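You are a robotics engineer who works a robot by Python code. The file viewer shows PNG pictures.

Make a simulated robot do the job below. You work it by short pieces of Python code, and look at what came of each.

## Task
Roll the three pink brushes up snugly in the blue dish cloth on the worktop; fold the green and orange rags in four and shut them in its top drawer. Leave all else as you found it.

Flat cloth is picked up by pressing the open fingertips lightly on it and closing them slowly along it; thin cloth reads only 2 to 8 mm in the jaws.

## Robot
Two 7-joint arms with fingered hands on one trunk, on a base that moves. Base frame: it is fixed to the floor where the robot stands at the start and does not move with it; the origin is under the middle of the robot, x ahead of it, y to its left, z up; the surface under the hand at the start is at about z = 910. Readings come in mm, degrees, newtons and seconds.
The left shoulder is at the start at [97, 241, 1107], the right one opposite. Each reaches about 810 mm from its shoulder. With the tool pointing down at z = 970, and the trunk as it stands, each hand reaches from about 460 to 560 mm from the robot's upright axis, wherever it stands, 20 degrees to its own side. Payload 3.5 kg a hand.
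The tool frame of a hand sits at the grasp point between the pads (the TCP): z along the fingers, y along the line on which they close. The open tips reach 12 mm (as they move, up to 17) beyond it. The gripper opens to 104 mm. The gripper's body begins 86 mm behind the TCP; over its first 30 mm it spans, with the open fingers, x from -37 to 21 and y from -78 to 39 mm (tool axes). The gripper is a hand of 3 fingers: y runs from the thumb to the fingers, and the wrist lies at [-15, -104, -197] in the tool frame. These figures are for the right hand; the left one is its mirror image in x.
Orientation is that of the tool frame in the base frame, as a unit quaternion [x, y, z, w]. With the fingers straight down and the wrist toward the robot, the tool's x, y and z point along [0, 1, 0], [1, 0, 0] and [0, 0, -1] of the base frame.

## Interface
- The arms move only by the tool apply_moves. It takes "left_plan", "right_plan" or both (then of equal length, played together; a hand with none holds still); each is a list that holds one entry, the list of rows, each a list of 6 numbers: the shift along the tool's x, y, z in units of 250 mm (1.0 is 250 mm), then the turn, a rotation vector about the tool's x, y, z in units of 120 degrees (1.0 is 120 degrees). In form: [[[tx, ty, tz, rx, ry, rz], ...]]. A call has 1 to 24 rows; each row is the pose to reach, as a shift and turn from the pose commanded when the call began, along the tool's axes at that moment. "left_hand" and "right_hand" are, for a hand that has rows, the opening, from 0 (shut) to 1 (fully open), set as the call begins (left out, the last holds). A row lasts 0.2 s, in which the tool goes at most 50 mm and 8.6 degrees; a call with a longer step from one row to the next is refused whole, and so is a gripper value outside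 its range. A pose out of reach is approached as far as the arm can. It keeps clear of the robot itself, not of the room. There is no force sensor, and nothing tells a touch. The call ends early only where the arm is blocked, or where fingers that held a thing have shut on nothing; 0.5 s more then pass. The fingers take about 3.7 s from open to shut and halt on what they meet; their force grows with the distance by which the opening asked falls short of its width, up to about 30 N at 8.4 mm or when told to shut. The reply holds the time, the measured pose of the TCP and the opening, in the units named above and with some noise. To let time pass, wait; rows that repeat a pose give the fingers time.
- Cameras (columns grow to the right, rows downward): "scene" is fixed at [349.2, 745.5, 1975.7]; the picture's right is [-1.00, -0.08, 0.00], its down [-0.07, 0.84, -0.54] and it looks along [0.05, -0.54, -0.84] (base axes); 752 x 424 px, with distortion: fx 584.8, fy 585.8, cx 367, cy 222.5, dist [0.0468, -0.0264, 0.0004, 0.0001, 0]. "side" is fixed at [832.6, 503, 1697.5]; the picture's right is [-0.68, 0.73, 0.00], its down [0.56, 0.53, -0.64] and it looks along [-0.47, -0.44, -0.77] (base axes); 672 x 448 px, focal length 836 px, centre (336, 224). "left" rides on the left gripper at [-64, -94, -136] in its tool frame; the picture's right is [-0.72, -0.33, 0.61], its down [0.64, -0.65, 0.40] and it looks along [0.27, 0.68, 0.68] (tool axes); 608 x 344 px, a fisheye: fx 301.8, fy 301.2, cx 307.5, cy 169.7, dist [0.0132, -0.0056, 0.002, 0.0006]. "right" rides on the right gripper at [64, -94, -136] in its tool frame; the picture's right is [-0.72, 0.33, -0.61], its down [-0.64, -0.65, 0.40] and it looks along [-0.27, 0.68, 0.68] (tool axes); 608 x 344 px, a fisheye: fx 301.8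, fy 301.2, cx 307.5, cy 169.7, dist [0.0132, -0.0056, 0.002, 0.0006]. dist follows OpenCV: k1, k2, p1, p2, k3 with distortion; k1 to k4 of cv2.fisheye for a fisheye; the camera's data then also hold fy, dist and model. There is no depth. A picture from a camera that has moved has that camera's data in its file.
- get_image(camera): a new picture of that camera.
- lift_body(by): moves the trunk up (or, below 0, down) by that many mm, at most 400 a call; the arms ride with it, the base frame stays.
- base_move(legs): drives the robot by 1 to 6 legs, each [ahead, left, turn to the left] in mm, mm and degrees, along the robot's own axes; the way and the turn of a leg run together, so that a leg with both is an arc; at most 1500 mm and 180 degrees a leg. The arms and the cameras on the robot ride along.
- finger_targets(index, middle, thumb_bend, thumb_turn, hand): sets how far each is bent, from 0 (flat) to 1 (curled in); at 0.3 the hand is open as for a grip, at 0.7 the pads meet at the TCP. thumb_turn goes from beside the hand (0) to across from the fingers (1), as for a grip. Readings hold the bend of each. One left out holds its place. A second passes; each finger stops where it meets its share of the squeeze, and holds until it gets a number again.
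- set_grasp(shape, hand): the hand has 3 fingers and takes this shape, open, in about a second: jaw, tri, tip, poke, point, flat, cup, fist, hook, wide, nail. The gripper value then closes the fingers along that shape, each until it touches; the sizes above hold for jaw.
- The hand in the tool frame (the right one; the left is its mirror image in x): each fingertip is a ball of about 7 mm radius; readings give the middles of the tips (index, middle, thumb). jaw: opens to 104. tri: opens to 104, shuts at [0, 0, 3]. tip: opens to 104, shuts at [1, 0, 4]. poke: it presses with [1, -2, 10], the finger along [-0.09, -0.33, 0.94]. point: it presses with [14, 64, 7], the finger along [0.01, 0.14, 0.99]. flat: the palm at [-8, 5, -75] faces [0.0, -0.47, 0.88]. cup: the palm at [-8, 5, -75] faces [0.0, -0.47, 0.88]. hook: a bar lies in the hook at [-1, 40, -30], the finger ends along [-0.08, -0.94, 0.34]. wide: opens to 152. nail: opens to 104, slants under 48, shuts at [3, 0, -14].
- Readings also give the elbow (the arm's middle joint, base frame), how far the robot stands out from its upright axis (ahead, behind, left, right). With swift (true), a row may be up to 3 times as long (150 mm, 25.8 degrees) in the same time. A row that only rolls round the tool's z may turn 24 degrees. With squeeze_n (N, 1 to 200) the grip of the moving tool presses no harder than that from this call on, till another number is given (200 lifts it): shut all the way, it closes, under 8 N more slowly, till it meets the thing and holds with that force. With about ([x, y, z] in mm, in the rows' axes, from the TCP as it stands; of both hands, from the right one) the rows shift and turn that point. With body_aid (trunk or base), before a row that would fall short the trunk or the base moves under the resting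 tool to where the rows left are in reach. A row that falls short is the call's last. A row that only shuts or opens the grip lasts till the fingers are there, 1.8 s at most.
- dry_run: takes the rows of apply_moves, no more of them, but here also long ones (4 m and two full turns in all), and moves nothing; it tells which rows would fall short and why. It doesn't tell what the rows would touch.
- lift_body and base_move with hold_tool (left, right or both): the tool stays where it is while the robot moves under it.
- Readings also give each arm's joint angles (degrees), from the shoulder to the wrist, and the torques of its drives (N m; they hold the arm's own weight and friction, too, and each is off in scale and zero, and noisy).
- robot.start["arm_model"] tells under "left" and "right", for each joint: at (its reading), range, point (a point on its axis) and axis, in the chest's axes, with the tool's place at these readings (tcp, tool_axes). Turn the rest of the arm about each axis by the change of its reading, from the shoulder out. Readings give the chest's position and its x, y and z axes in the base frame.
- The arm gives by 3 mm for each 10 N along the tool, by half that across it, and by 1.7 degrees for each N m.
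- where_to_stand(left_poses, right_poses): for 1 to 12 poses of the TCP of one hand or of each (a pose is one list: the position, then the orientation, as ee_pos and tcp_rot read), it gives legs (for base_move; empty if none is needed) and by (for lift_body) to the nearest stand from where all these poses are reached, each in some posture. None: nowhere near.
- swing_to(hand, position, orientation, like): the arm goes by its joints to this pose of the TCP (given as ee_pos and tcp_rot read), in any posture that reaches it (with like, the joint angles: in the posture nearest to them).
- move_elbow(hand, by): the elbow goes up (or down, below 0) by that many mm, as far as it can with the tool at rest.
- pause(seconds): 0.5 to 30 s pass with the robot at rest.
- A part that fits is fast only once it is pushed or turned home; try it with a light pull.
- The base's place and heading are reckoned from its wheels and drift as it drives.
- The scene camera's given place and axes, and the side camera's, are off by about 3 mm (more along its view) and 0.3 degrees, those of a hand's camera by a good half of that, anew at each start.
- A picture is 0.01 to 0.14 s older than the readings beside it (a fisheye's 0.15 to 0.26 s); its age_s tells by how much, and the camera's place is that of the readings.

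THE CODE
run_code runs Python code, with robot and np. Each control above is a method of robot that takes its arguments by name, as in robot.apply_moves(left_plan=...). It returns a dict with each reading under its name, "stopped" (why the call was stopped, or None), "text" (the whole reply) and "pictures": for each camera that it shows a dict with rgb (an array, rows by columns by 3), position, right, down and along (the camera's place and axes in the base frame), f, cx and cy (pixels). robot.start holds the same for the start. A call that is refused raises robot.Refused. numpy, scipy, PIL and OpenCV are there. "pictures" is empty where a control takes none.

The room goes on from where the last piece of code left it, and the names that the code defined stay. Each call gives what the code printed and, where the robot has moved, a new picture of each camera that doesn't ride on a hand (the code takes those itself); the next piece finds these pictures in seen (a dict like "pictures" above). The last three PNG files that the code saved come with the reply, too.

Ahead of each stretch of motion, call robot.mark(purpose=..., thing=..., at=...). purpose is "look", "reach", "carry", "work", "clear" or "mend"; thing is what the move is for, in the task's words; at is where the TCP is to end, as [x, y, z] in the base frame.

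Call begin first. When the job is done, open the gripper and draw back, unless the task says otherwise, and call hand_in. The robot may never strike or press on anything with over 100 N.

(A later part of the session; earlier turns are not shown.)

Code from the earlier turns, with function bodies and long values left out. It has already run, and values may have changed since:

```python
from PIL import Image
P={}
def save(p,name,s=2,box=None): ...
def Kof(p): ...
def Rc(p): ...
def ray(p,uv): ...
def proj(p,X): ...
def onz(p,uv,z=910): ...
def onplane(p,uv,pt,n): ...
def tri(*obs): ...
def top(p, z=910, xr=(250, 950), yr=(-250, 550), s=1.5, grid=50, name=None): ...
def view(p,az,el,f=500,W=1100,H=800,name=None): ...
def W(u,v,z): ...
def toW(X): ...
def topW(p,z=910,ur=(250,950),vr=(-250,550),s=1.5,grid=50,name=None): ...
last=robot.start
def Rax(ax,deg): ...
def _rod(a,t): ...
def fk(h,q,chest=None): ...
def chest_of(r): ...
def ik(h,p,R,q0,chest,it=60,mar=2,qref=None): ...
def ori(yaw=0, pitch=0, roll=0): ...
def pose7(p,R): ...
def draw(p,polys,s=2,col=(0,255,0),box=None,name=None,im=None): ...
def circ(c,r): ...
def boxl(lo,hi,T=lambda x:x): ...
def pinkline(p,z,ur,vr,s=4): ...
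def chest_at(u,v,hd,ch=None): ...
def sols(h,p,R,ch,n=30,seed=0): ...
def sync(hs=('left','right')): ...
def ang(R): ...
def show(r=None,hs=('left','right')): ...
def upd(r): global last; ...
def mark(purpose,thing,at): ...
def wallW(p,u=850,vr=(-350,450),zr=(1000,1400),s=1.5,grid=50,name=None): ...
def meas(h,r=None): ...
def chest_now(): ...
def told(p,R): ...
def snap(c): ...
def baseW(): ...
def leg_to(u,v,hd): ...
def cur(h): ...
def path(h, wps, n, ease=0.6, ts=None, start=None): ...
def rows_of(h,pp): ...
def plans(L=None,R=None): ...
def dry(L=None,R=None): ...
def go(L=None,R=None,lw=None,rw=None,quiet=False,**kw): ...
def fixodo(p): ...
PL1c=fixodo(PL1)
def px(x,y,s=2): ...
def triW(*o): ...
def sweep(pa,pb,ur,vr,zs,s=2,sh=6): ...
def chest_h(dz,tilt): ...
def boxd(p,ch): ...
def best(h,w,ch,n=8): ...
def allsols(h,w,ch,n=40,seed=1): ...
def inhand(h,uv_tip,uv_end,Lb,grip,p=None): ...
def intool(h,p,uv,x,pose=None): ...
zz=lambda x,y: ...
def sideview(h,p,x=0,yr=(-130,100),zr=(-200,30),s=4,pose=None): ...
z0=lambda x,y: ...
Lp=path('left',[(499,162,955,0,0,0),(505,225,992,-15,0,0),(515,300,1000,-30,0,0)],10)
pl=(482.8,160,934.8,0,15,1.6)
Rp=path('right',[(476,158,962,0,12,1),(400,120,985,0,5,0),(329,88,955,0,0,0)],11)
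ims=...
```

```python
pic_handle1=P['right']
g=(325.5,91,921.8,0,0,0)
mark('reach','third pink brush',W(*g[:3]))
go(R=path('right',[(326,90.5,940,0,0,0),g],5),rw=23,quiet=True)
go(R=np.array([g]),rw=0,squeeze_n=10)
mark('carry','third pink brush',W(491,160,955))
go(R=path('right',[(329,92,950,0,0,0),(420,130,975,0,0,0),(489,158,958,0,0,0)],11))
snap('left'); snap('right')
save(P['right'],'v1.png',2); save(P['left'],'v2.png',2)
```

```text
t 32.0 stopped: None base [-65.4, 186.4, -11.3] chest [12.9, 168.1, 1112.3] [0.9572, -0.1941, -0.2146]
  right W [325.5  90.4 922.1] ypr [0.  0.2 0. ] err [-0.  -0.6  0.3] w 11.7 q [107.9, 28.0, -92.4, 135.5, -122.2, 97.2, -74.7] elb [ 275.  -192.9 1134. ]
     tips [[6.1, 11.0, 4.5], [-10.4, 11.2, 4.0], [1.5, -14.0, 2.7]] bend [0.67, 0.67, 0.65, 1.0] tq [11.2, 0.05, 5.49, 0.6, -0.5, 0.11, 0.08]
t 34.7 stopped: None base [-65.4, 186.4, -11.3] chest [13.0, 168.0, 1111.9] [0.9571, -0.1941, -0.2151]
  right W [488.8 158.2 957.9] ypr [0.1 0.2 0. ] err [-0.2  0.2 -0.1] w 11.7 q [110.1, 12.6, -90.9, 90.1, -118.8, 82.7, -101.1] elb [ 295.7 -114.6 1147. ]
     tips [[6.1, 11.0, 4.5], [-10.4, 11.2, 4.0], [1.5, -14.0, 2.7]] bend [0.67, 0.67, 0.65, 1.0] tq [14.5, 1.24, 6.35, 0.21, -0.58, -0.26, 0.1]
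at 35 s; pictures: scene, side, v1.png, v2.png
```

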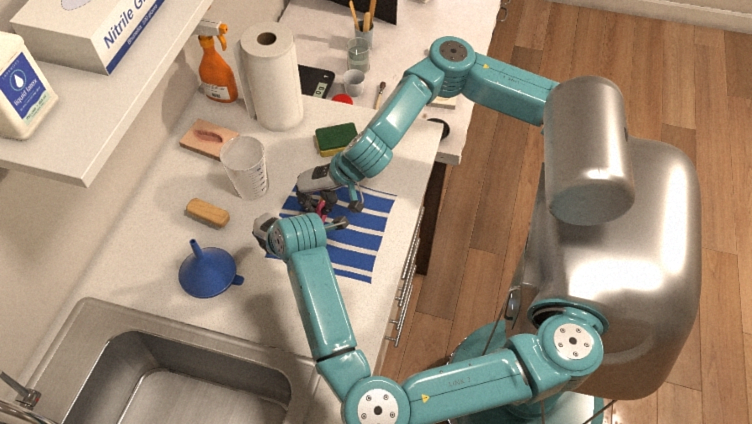

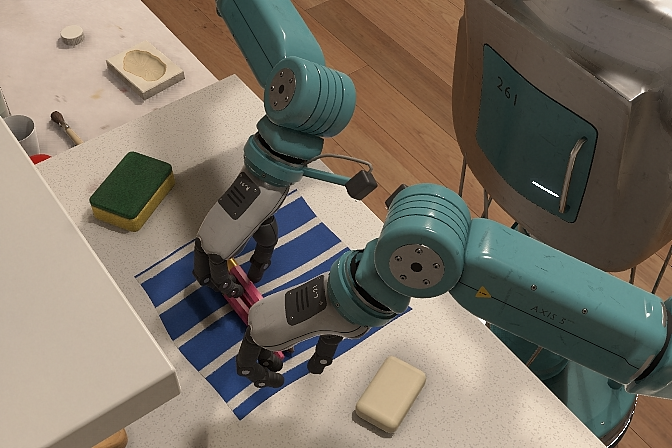

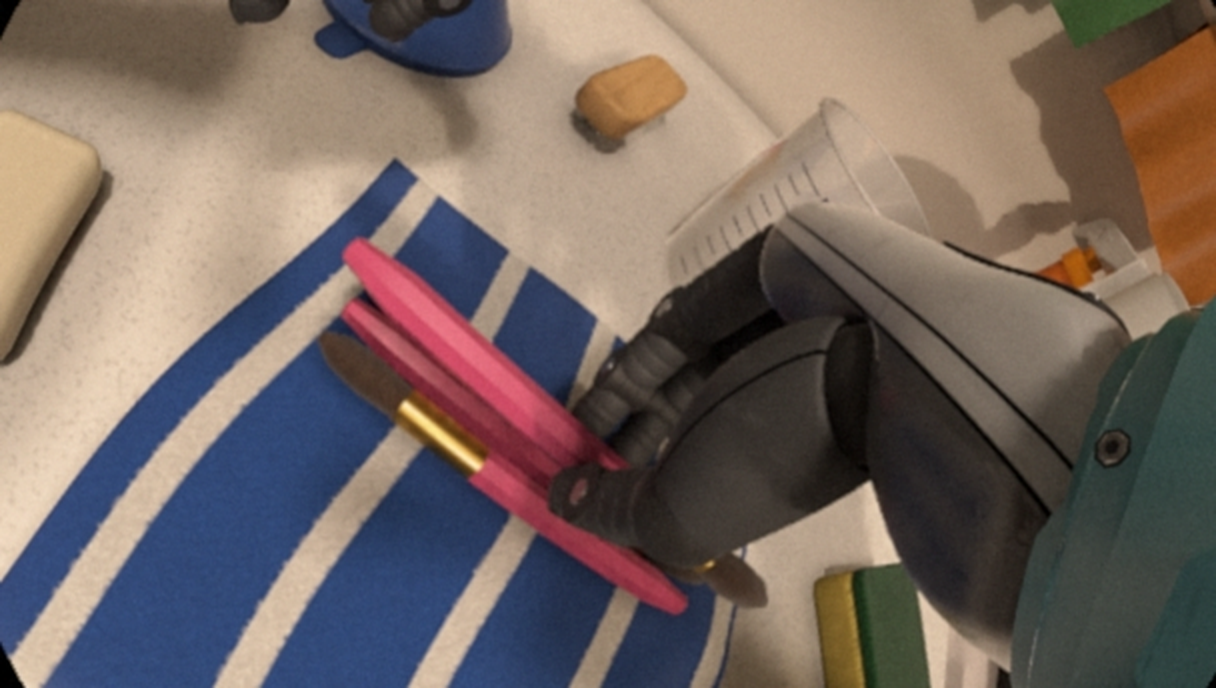

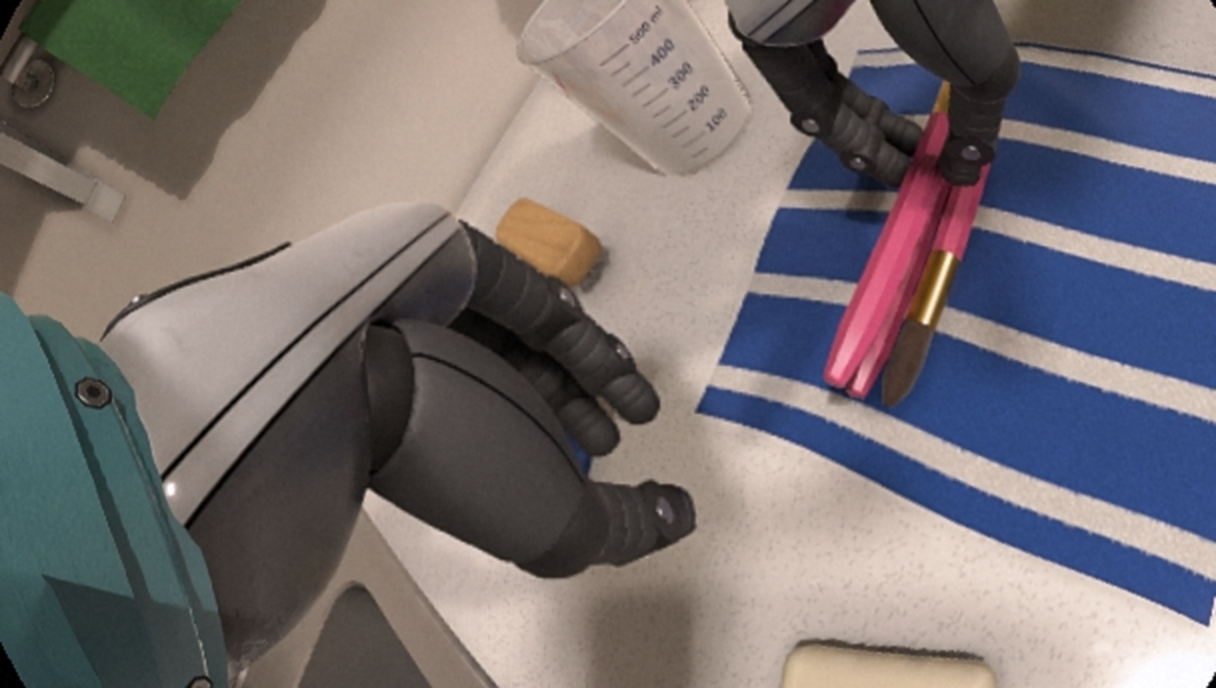

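```python
print('held end',triW((P['right'],px(352,248)),(P['left'],px(833,382))))
print('b far end',triW((P['right'],px(347,306)),(P['left'],px(856,392))))
print('b2 tip',triW((P['right'],px(322,338)),(P['left'],px(888,405))))
print('cloth FL',triW((P['right'],px(396,158)),(P['left'],px(697,411))))
a,b,e=inhand('right',px(352,248),px(764,603),181,(0,-1.5,5)); print(a,b,e)
t,R=meas('right'); print(toW(t+R@a),toW(t+R@b))
print('green BR',triW((P['right'],px(1078,46)),(PL1c,px(291,161))),'orange BL',triW((P['right'],px(1106,88)),(PL1c,px(321,101))))
```

```text
held end (array([492.2, 249. , 954.8]), [0.8, 0.8])
b far end (array([497. , 242.4, 922.4]), [0.5, 0.5])
b2 tip (array([484.4, 242. , 917.6]), [0.7, 0.7])
cloth FL (array([569.3, 273. , 913.8]), [0.9, 0.9])
[90.   2.4  0.4] [-90.8  -1.3   6.7] [ 0.   0.1 -2.1  1.4]
[491.1 248.2 957.5] [487.7  67.4 951.2]
green BR (array([ 817.5,   51.8, 1167.5]), [2.7, 2.7]) orange BL (array([ 818.9,   14.3, 1171.3]), [3.1, 3.1])
at 35 s; pictures: none, as the robot has not moved
```

```python
pl=(490.3,160,937.6,1.1,0,-1.5)
mark('carry','third pink brush',W(*pl[:3]))
go(R=path('right',[pl],4))
mark('clear','third pink brush',W(440,20,1090))
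go(R=np.array([pl]),rw=22,quiet=True)
# look ahead at the wrist flip that the rolling needs
ch=chest_now()
def swingpath(h,qa,qb,ch,n=11):
    for t in np.linspace(0,1,n):
        p,R,pts,_=fk(h,np.array(qa)*(1-t)+np.array(qb)*t,ch); cam=p+R@np.array([64 if h=='right' else -64,-94,-136])
        print(round(t,1),'tcp',toW(p).round(),'wrist',toW(pts[5]).round(),'cam',toW(cam).round())
qa,e=ik('right',W(470,90,1010),ori(10,0,0),last['right_joint angles'],ch); print(qa,e)
qb=qa.copy(); qb[4]+=180; qb[5]*=-1; qb[6]+=180
qb,e=ik('right',W(530,70,1000),ori(25,0,0),qb,ch); print(qb,e)
swingpath('right',qa,qb,ch)
```

```text
t 35.8 stopped: None base [-65.4, 186.4, -11.3] chest [13.0, 168.0, 1111.8] [0.9571, -0.1941, -0.2152]
  right W [489.9 159.9 937.5] ypr [ 1.3  0.1 -1.3] err [-0.4 -0.1 -0.1] w 11.7 q [108.5, 11.9, -92.6, 89.7, -120.6, 81.3, -101.5] elb [ 296.9 -110.3 1138. ]
     tips [[6.1, 11.0, 4.5], [-10.4, 11.2, 4.0], [1.5, -14.0, 2.7]] bend [0.67, 0.67, 0.65, 1.0] tq [14.65, 1.06, 6.19, 0.54, -0.54, -0.21, 0.13]
[ 114.7   28.2  -86.6  101.8 -110.7   80.3 -115.1] 0.006241774625561426
[110.6  28.7 -85.2  85.8  76.3 -67.9  34.7] 0.0007109916152289653
0.0 tcp [ 470.   90. 1010.] wrist [ 370.   57. 1207.] cam [ 366.  137. 1146.]
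0.1 tcp [ 426.  167. 1021.] wrist [ 377.   53. 1207.] cam [ 371.  152. 1189.]
0.2 tcp [ 396.  228. 1072.] wrist [ 385.   50. 1206.] cam [ 397.  147. 1230.]
0.3 tcp [ 400.  261. 1146.] wrist [ 393.   46. 1206.] cam [ 438.  123. 1251.]
0.4 tcp [ 439.  261. 1214.] wrist [ 400.   41. 1205.] cam [ 480.   91. 1241.]
0.5 tcp [ 503.  234. 1252.] wrist [ 407.   37. 1204.] cam [ 505.   62. 1206.]
0.6 tcp [ 569.  189. 1245.] wrist [ 414.   32. 1203.] cam [ 504.   47. 1160.]
0.7 tcp [ 614.  141. 1197.] wrist [ 421.   28. 1202.] cam [ 482.   48. 1124.]
0.8 tcp [ 623.  103. 1125.] wrist [ 428.   23. 1200.] cam [ 452.   60. 1110.]
0.9 tcp [ 593.   79. 1053.] wrist [ 435.   17. 1199.] cam [ 428.   76. 1117.]
1.0 tcp [ 530.   70. 1000.] wrist [ 442.   12. 1197.] cam [ 418.   88. 1136.]
at 37 s; pictures: scene, side
```

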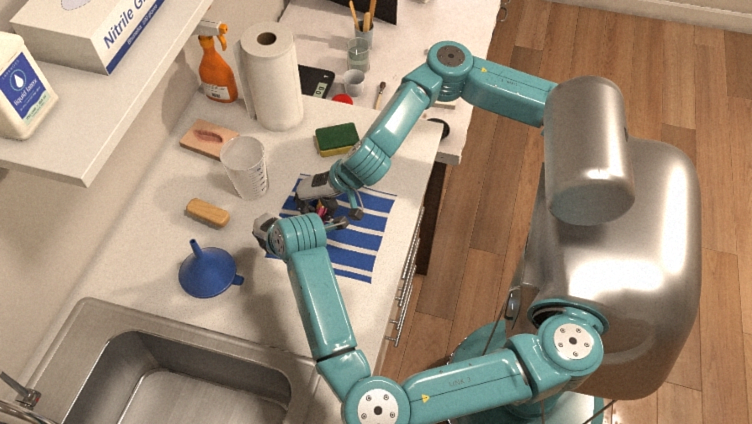

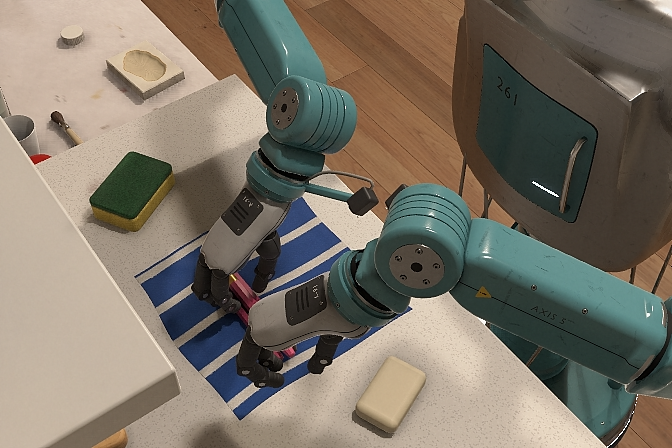

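```python
Rp=path('right',[(492,158,962,2,0,-1),(525,120,975,12,0,2),(549,98,950,18,0,3)],10)
Lp=path('left',[(525,275,992,-26,0,-1),(547,222,950,-18,0,-3)],10)
dry(np.vstack([Lp,[(548,222,923,-18,0,-3),(480,222,950,-18,25,-3)]]),np.vstack([Rp,[(550,98,923,18,0,3),(480,98,950,18,25,3)]]))
```

```text
DRY: every row is in reach
left fingertips at the last pose, as now bent (base frame): [[530.0, 120.0, 953.0], [538.0, 135.0, 954.0], [503.0, 142.0, 939.0]]
right fingertips at the last pose, as now bent (base frame): [[510.0, 21.0, 954.0], [513.0, 4.0, 954.0], [478.0, 11.0, 939.0]]
at 37 s; pictures: scene, side
```

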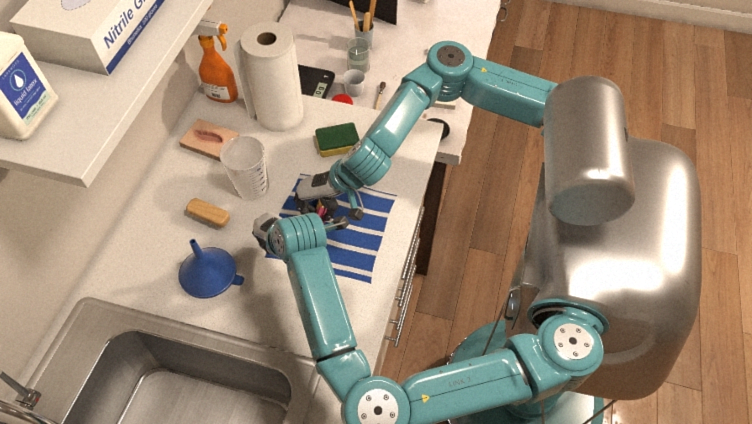

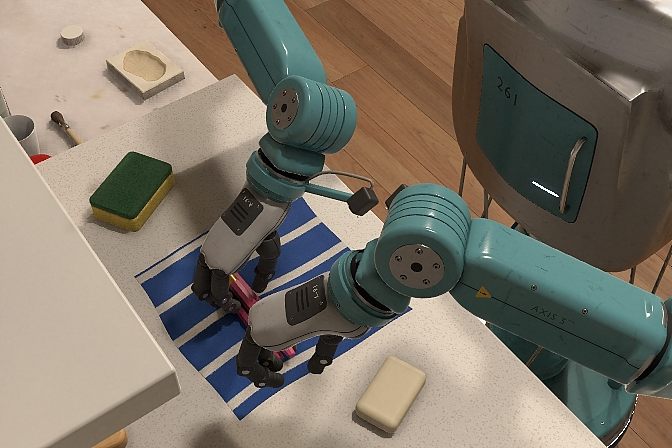

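```python
def spheres(h,w):
    p=W(*w[:3]); R=ori(*w[3:]); s=1 if h=='right' else -1
    L=[((64,-94,-136),20),((35,-90,-140),10),((-15,-104,-197),55),((-12,-70,-152),45),((-8,-35,-120),38),((-8,15,-100),30),((0,-55,-85),22),((0,-45,-50),15),((-3,40,-55),18),((-3,35,-20),18),((0,-25,-10),11),((-3,15,0),15)]
    return np.array([toW(p+R@np.array([s*c[0],c[1],c[2]])) for c,r in L]),np.array([r for c,r in L])
OBS=[('cup',670,108,47,1029),('paper',678,-110,60,1140),('spray',835,-128,0,1146),('funnel',672,339,58,925),('funnel2',670,339,30,965),('spout',668,340,10,1041),('soap',433,342,45,937),('sponge',522,-62,55,940),('nailbr',735,207,50,948)]
def clear(L=None,R=None):
    out={}
    for h,pp in (('left',L),('right',R)):
        if pp is None: continue
        for i,w in enumerate(pp):
            c,r=spheres(h,w)
            for n,u,v,rad,zt in OBS:
                if n=='spray': dxy=np.hypot(c[:,0]-np.clip(c[:,0],785,860),c[:,1]-v)-16
                else: dxy=np.hypot(c[:,0]-u,c[:,1]-v)-rad
                d=(np.hypot(np.maximum(dxy,0),np.maximum(c[:,2]-zt,0))-r); k=d.argmin()
                if d[k]<out.get(h[0]+'-'+n,(40,))[0]: out[h[0]+'-'+n]=(round(d[k]),i,int(k))
            d=np.hypot(np.maximum(672-c[:,0],0),np.maximum(1358-c[:,2],0))-r; k=d.argmin()
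            if d[k]<out.get(h[0]+'-shelf',(40,))[0]: out[h[0]+'-shelf']=(round(d[k]),i,int(k))
            d=(np.hypot(np.maximum(290-c[:,0],0),np.maximum(c[:,2]-910,0))-r)[:8]; k=d.argmin()
            if d[k]<out.get(h[0]+'-top',(25,))[0]: out[h[0]+'-top']=(round(d[k]),i,int(k))
    L=[cur('left')] if L is None else L; R=[cur('right')] if R is None else R
    for i in range(max(len(L),len(R))):
        a,ra=spheres('left',L[min(i,len(L)-1)]); b,rb=spheres('right',R[min(i,len(R)-1)])
        d=np.linalg.norm(a[:,None]-b[None],axis=2)-ra[:,None]-rb[None]
        if d.min()<out.get('hands',(999,))[0]: out['hands']=(round(d.min()),i,tuple(int(x) for x in np.unravel_index(d.argmin(),d.shape)))
    print('clear',out); return out
c=clear(Lp,Rp)
if c['hands'][0]>12:
    mark('reach','far edge of the blue dish cloth',W(549,98,950))
    go(Lp,Rp,lw=25,rw=25)
def quad(z=914,ur=(420,620),vr=(0,320),s=3,name='v2.png'):
    ims=[topW(snap(c),z,ur,vr,s) for c in ('left','right','side','scene')]
    Image.fromarray(np.vstack([np.hstack(ims[:2]),np.hstack(ims[2:])])).save(name)
def hands(name='v1.png',s=2,new=False):
    if new: snap('left'); snap('right')
    Image.fromarray(np.vstack([P['left']['rgb'],P['right']['rgb']])).resize((int(608*s),int(688*s)),Image.LANCZOS).save(name)
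quad(913); hands()
```

```text
clear {'r-cup': (16, 9, 8), 'hands': (15, 3, (0, 0))}
t 39.6 stopped: None base [-65.4, 186.4, -11.3] chest [12.5, 168.3, 1113.0] [0.9574, -0.1942, -0.2138]
  left W [547.1 221.5 950.1] ypr [-18.1   0.   -3.1] err [ 0.1 -0.5  0.1] w 21.9 q [99.6, 24.7, -78.8, 83.1, 63.8, -69.8, 43.6] elb [ 290.6  504.4 1101. ]
     tips [[-6.7, 19.2, 5.1], [11.5, 20.7, 4.0], [-1.4, -20.6, 3.7]] bend [0.6, 0.6, 0.62, 1.0] tq [14.61, -1.88, 5.98, 1.1, -0.44, 0.49, 0.07]
  right W [549.2  98.  950.3] ypr [18.   0.1  2.8] err [0.2 0.  0.3] w 24.6 q [105.5, 23.1, -87.6, 80.7, -110.6, 64.2, -135.4] elb [ 284.6 -168.7 1126. ]
     tips [[6.5, 20.0, 4.0], [-11.5, 20.0, 3.0], [-0.4, -20.6, 3.5]] bend [0.6, 0.6, 0.61, 1.0] tq [15.63, -0.26, 6.26, 1.0, -0.31, -0.45, 0.13]
at 40 s; pictures: scene, side, v2.png, v1.png
```

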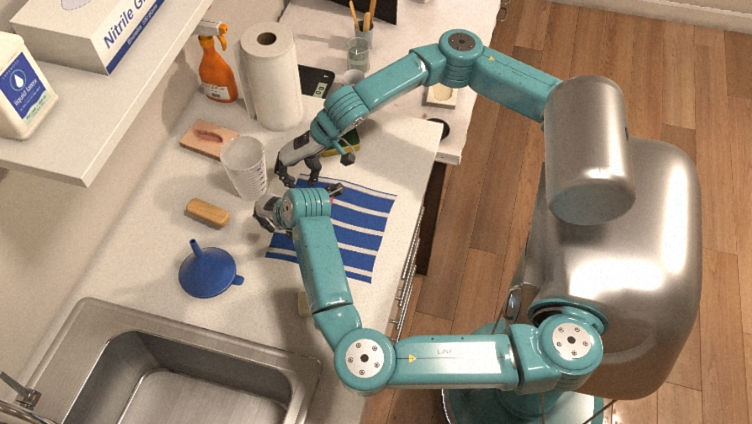

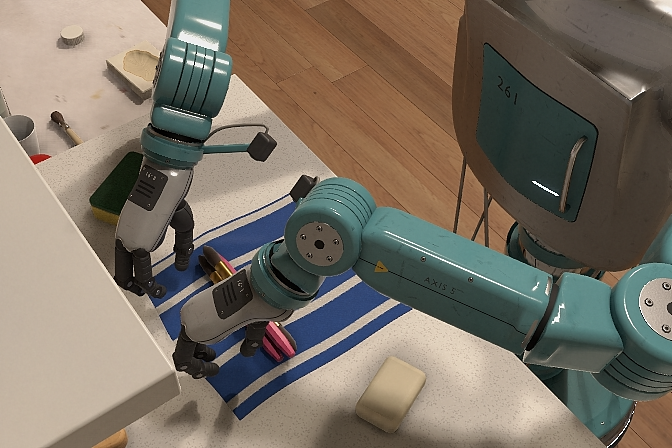

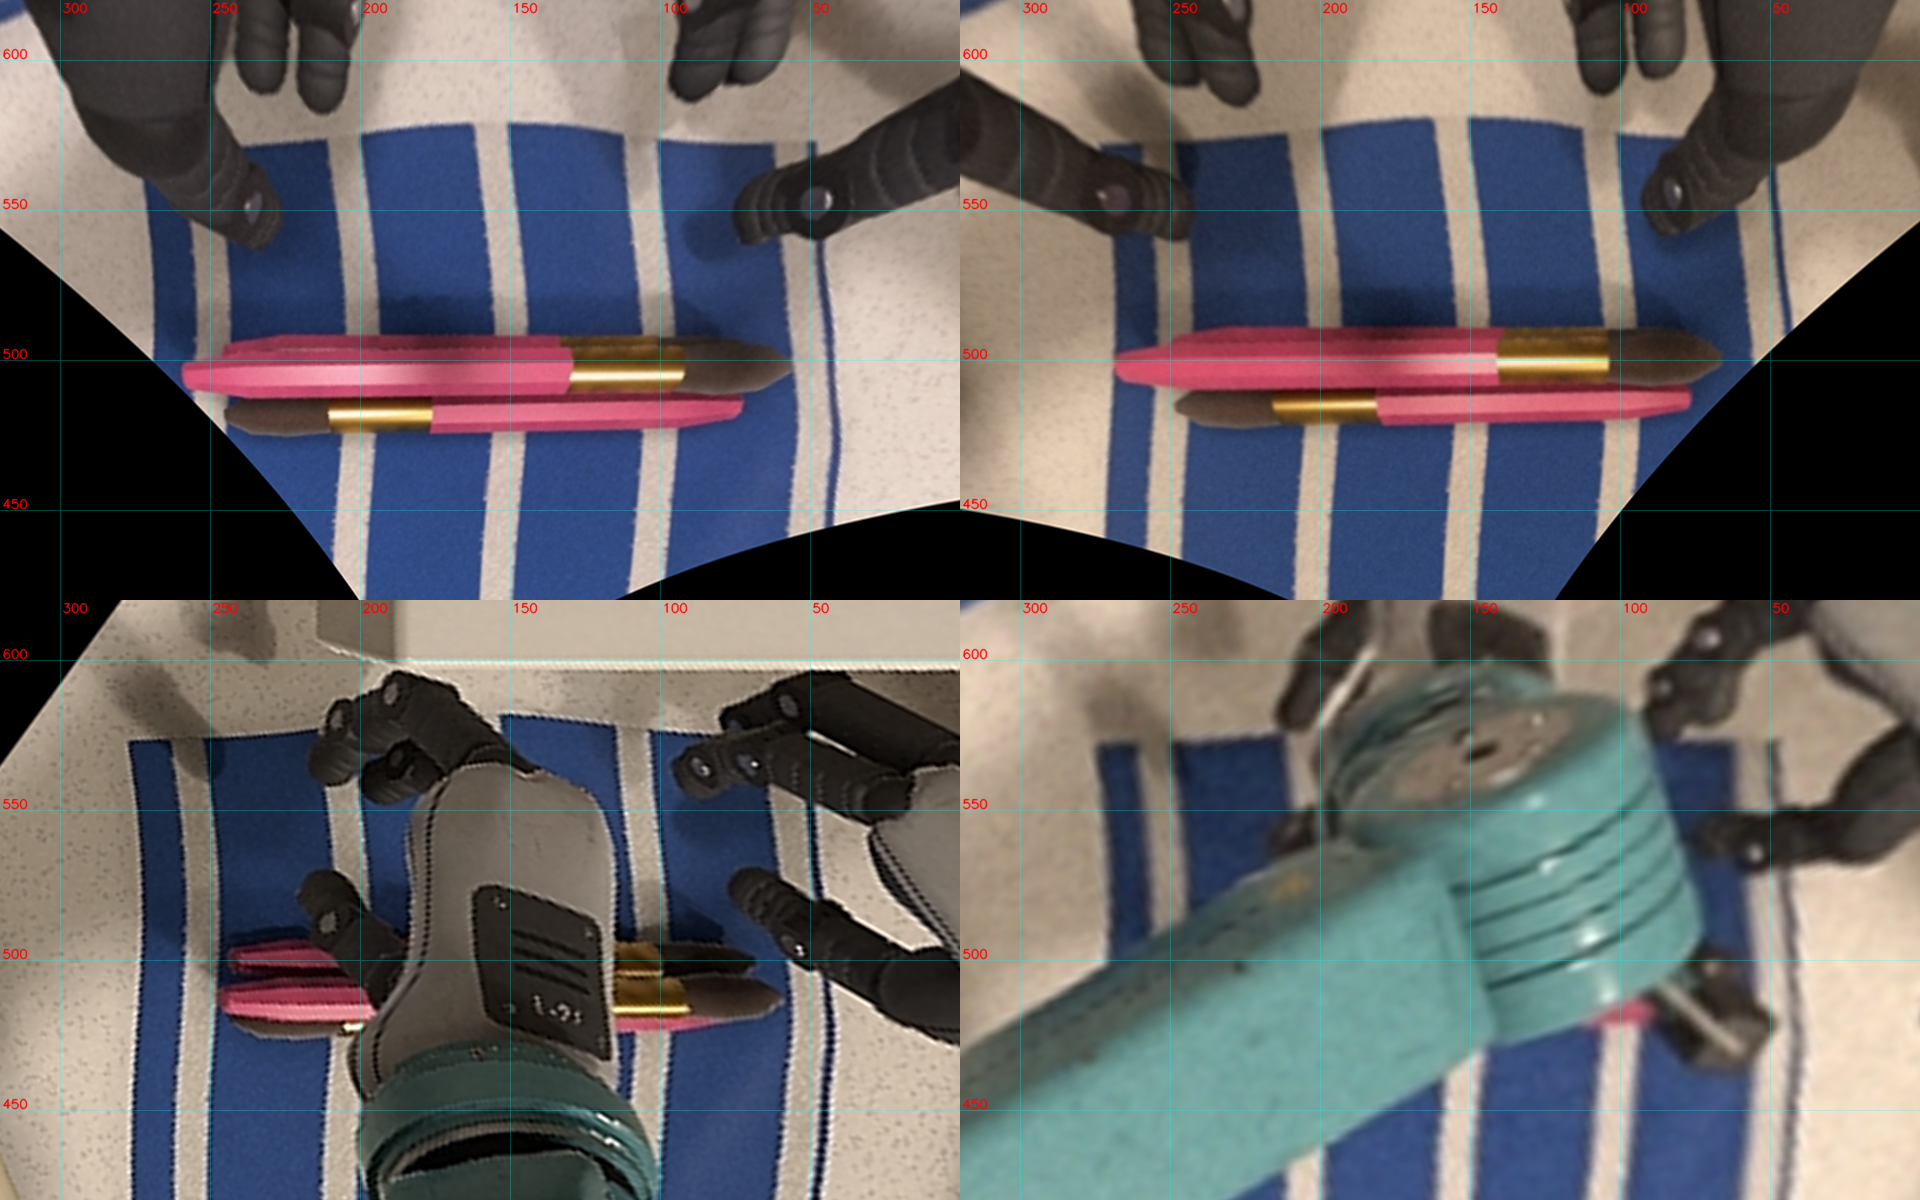

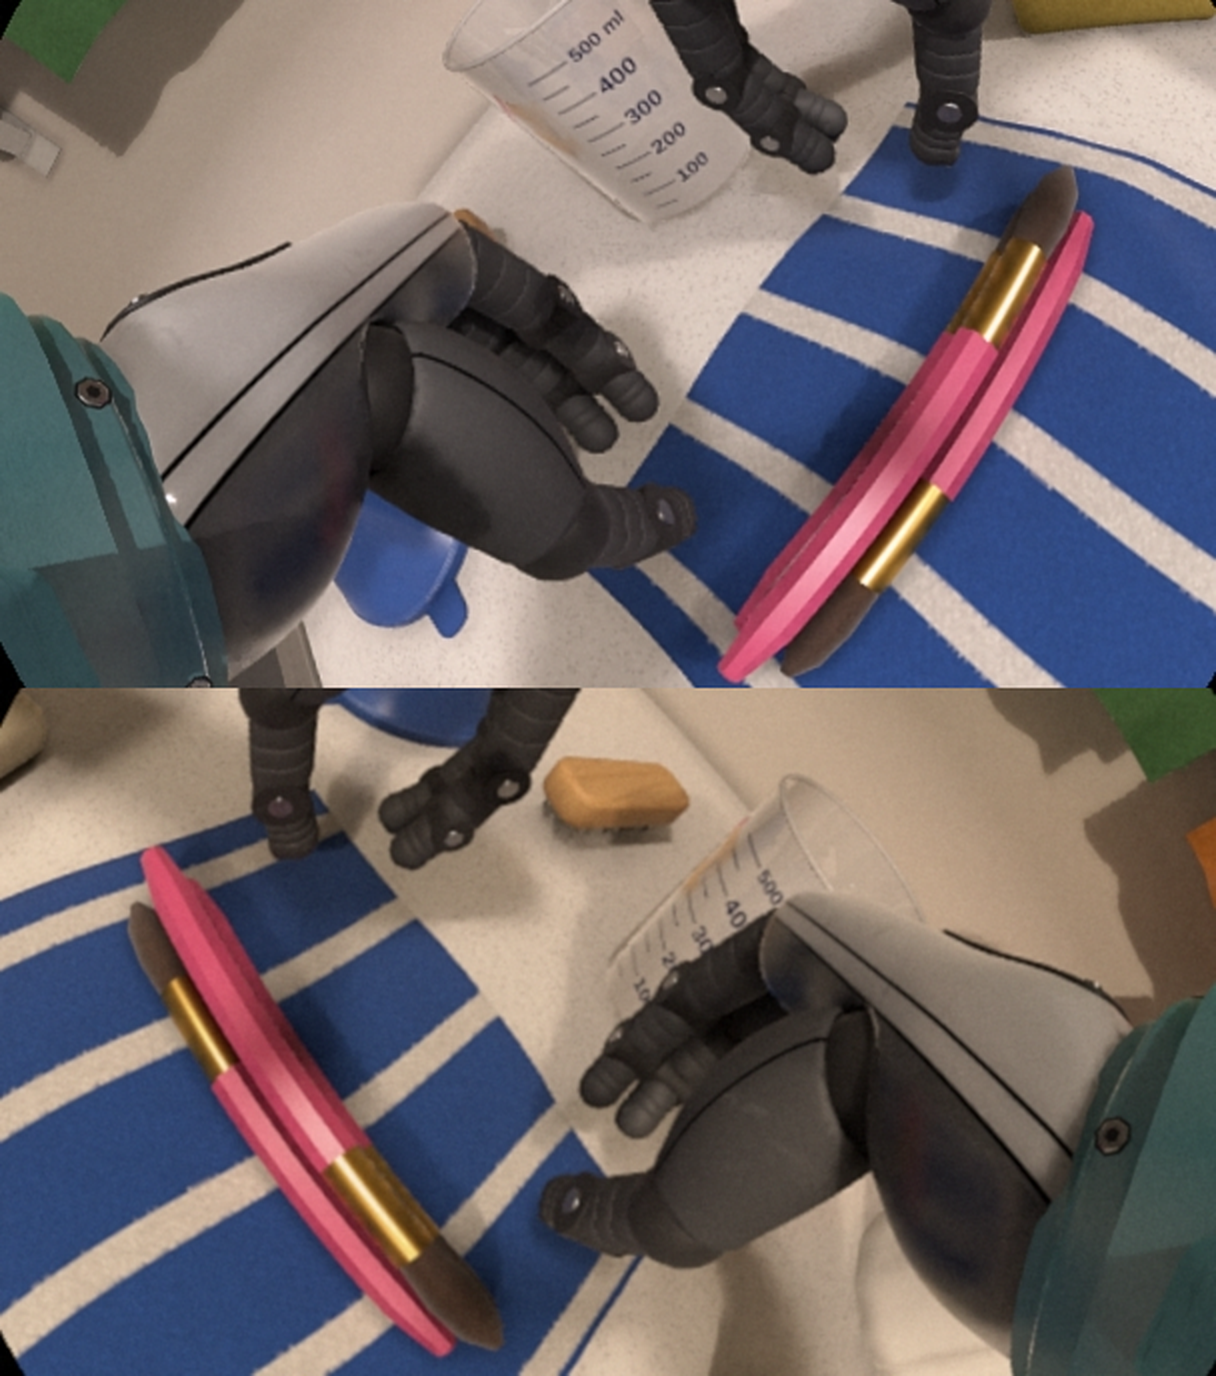

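```python
def shift(w,dx=0,dy=0,dz=0):
    w=np.array(w,float); w[:3]+=toW(ori(*w[3:])@np.array([dx,dy,dz],float)); return w
gl=np.array((549,222,923.6,-18,0,-2)); gr=np.array((550.5,98,923.0,18,0,2))
mark('reach','far edge of the blue dish cloth',W(*gr[:3]))
go(path('left',[gl],5),path('right',[gr],5))
mark('work','blue dish cloth',W(*shift(gr,0,-11)[:3]))
Lp=np.array([shift(gl,0,-d) for d in (2.5,5,7.5,10,11,11)]); Rp=np.array([shift(gr,0,-d) for d in (2.5,5,7.5,10,11,11)])
go(Lp,Rp,lw=0,rw=0,squeeze_n=14)
hands(new=True)
```

```text
t 40.9 stopped: None base [-65.4, 186.4, -11.3] chest [12.6, 168.2, 1113.0] [0.9574, -0.1942, -0.2139]
  left W [548.9 222.  923.4] ypr [-18.1  -0.1  -1.9] err [-0.1 -0.  -0.2] w 21.9 q [97.2, 24.3, -80.0, 82.9, 61.0, -68.1, 44.0] elb [ 289.8  503.2 1088. ]
     tips [[-6.1, 19.1, 4.4], [11.5, 20.7, 4.0], [-1.4, -20.6, 3.7]] bend [0.6, 0.6, 0.62, 1.0] tq [14.91, -0.88, 6.0, 0.76, -0.36, 0.32, -0.01]
  right W [550.5  98.  923.3] ypr [17.9  0.1  2.4] err [ 0.  -0.   0.3] w 24.6 q [103.1, 22.9, -89.1, 80.8, -113.4, 62.0, -134.1] elb [ 285.4 -167.5 1113. ]
     tips [[6.5, 20.0, 4.0], [-11.5, 20.0, 3.0], [-0.4, -20.6, 3.5]] bend [0.6, 0.6, 0.61, 1.0] tq [15.36, -0.13, 6.29, 0.85, -0.25, -0.5, 0.08]
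t 42.6 stopped: None base [-65.4, 186.4, -11.3] chest [12.6, 168.2, 1113.0] [0.9574, -0.1942, -0.2139]
  left W [538.5 225.5 923.7] ypr [-18.1  -0.1  -1.9] err [-0.   0.1  0.1] w 0.0 q [97.0, 26.0, -79.9, 86.4, 60.5, -69.1, 45.8] elb [ 287.2  511.9 1087.1]
     tips [[-6.6, 3.4, 3.9], [11.2, 0.8, 3.9], [1.2, -4.2, 3.0]] bend [0.7, 0.71, 0.7, 1.0] tq [14.49, -1.08, 6.08, 0.86, -0.38, 0.41, 0.04]
  right W [539.7  94.9 923.9] ypr [17.9  0.2  2.3] err [-0.3  0.3  0.9] w 0.0 q [103.3, 24.7, -89.2, 84.6, -114.2, 62.8, -132.0] elb [ 282.  -176.3 1114. ]
     tips [[6.0, 3.0, 4.1], [-10.9, 0.5, 5.7], [0.1, -5.9, 4.4]] bend [0.7, 0.71, 0.7, 1.0] tq [14.95, 0.27, 6.16, 0.82, -0.18, -0.34, 0.08]
at 43 s; pictures: scene, side, v1.png
```

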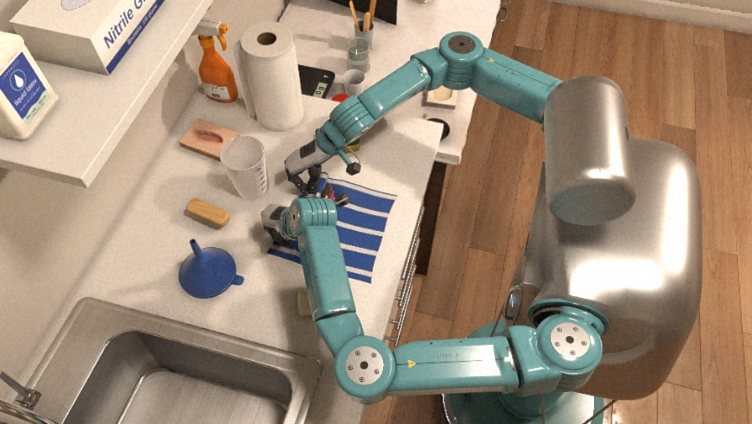

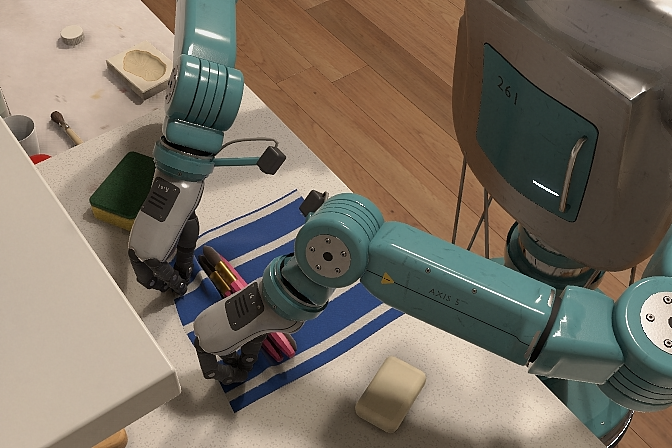

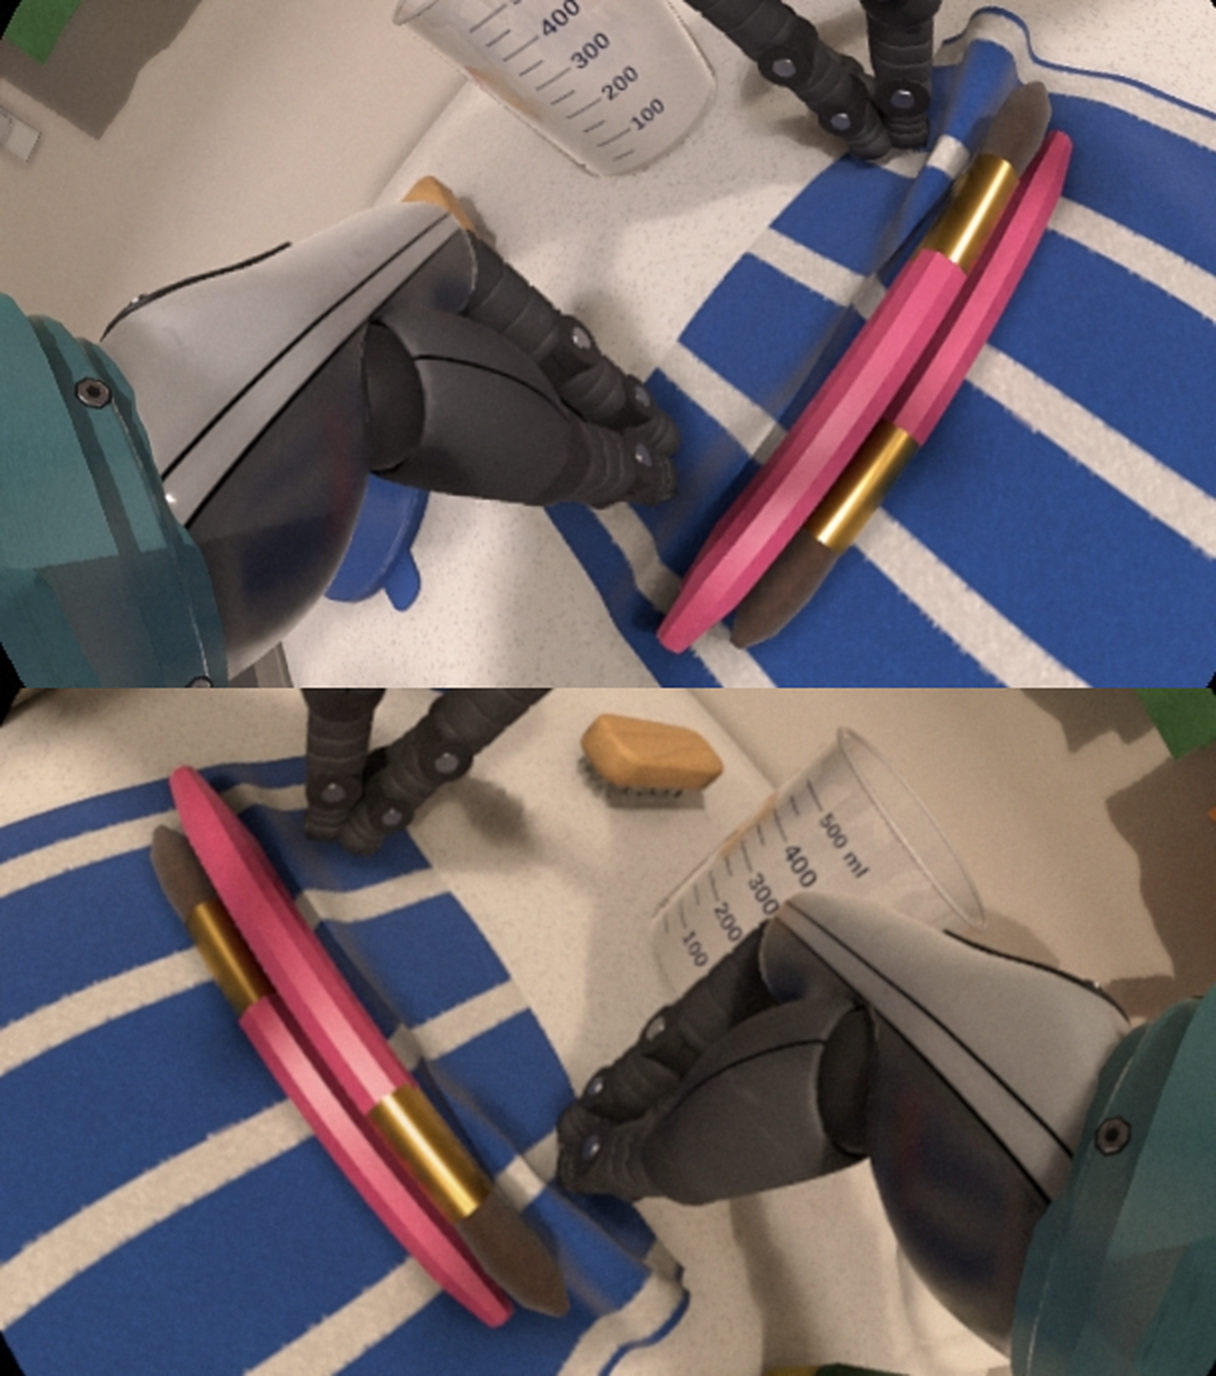

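```python
quad(913)
a=Image.fromarray(P['left']['rgb']).crop((370,0,560,120)).resize((1330,840),Image.LANCZOS)
b=Image.fromarray(P['right']['rgb']).crop((80,0,270,120)).resize((1330,840),Image.LANCZOS)
Image.fromarray(np.vstack([np.array(a),np.array(b)])).save('v1.png')
save(P['side'],'v3.png',5,(120,220,330,430))
```

```text
at 45 s; pictures: v2.png, v1.png, v3.png
```

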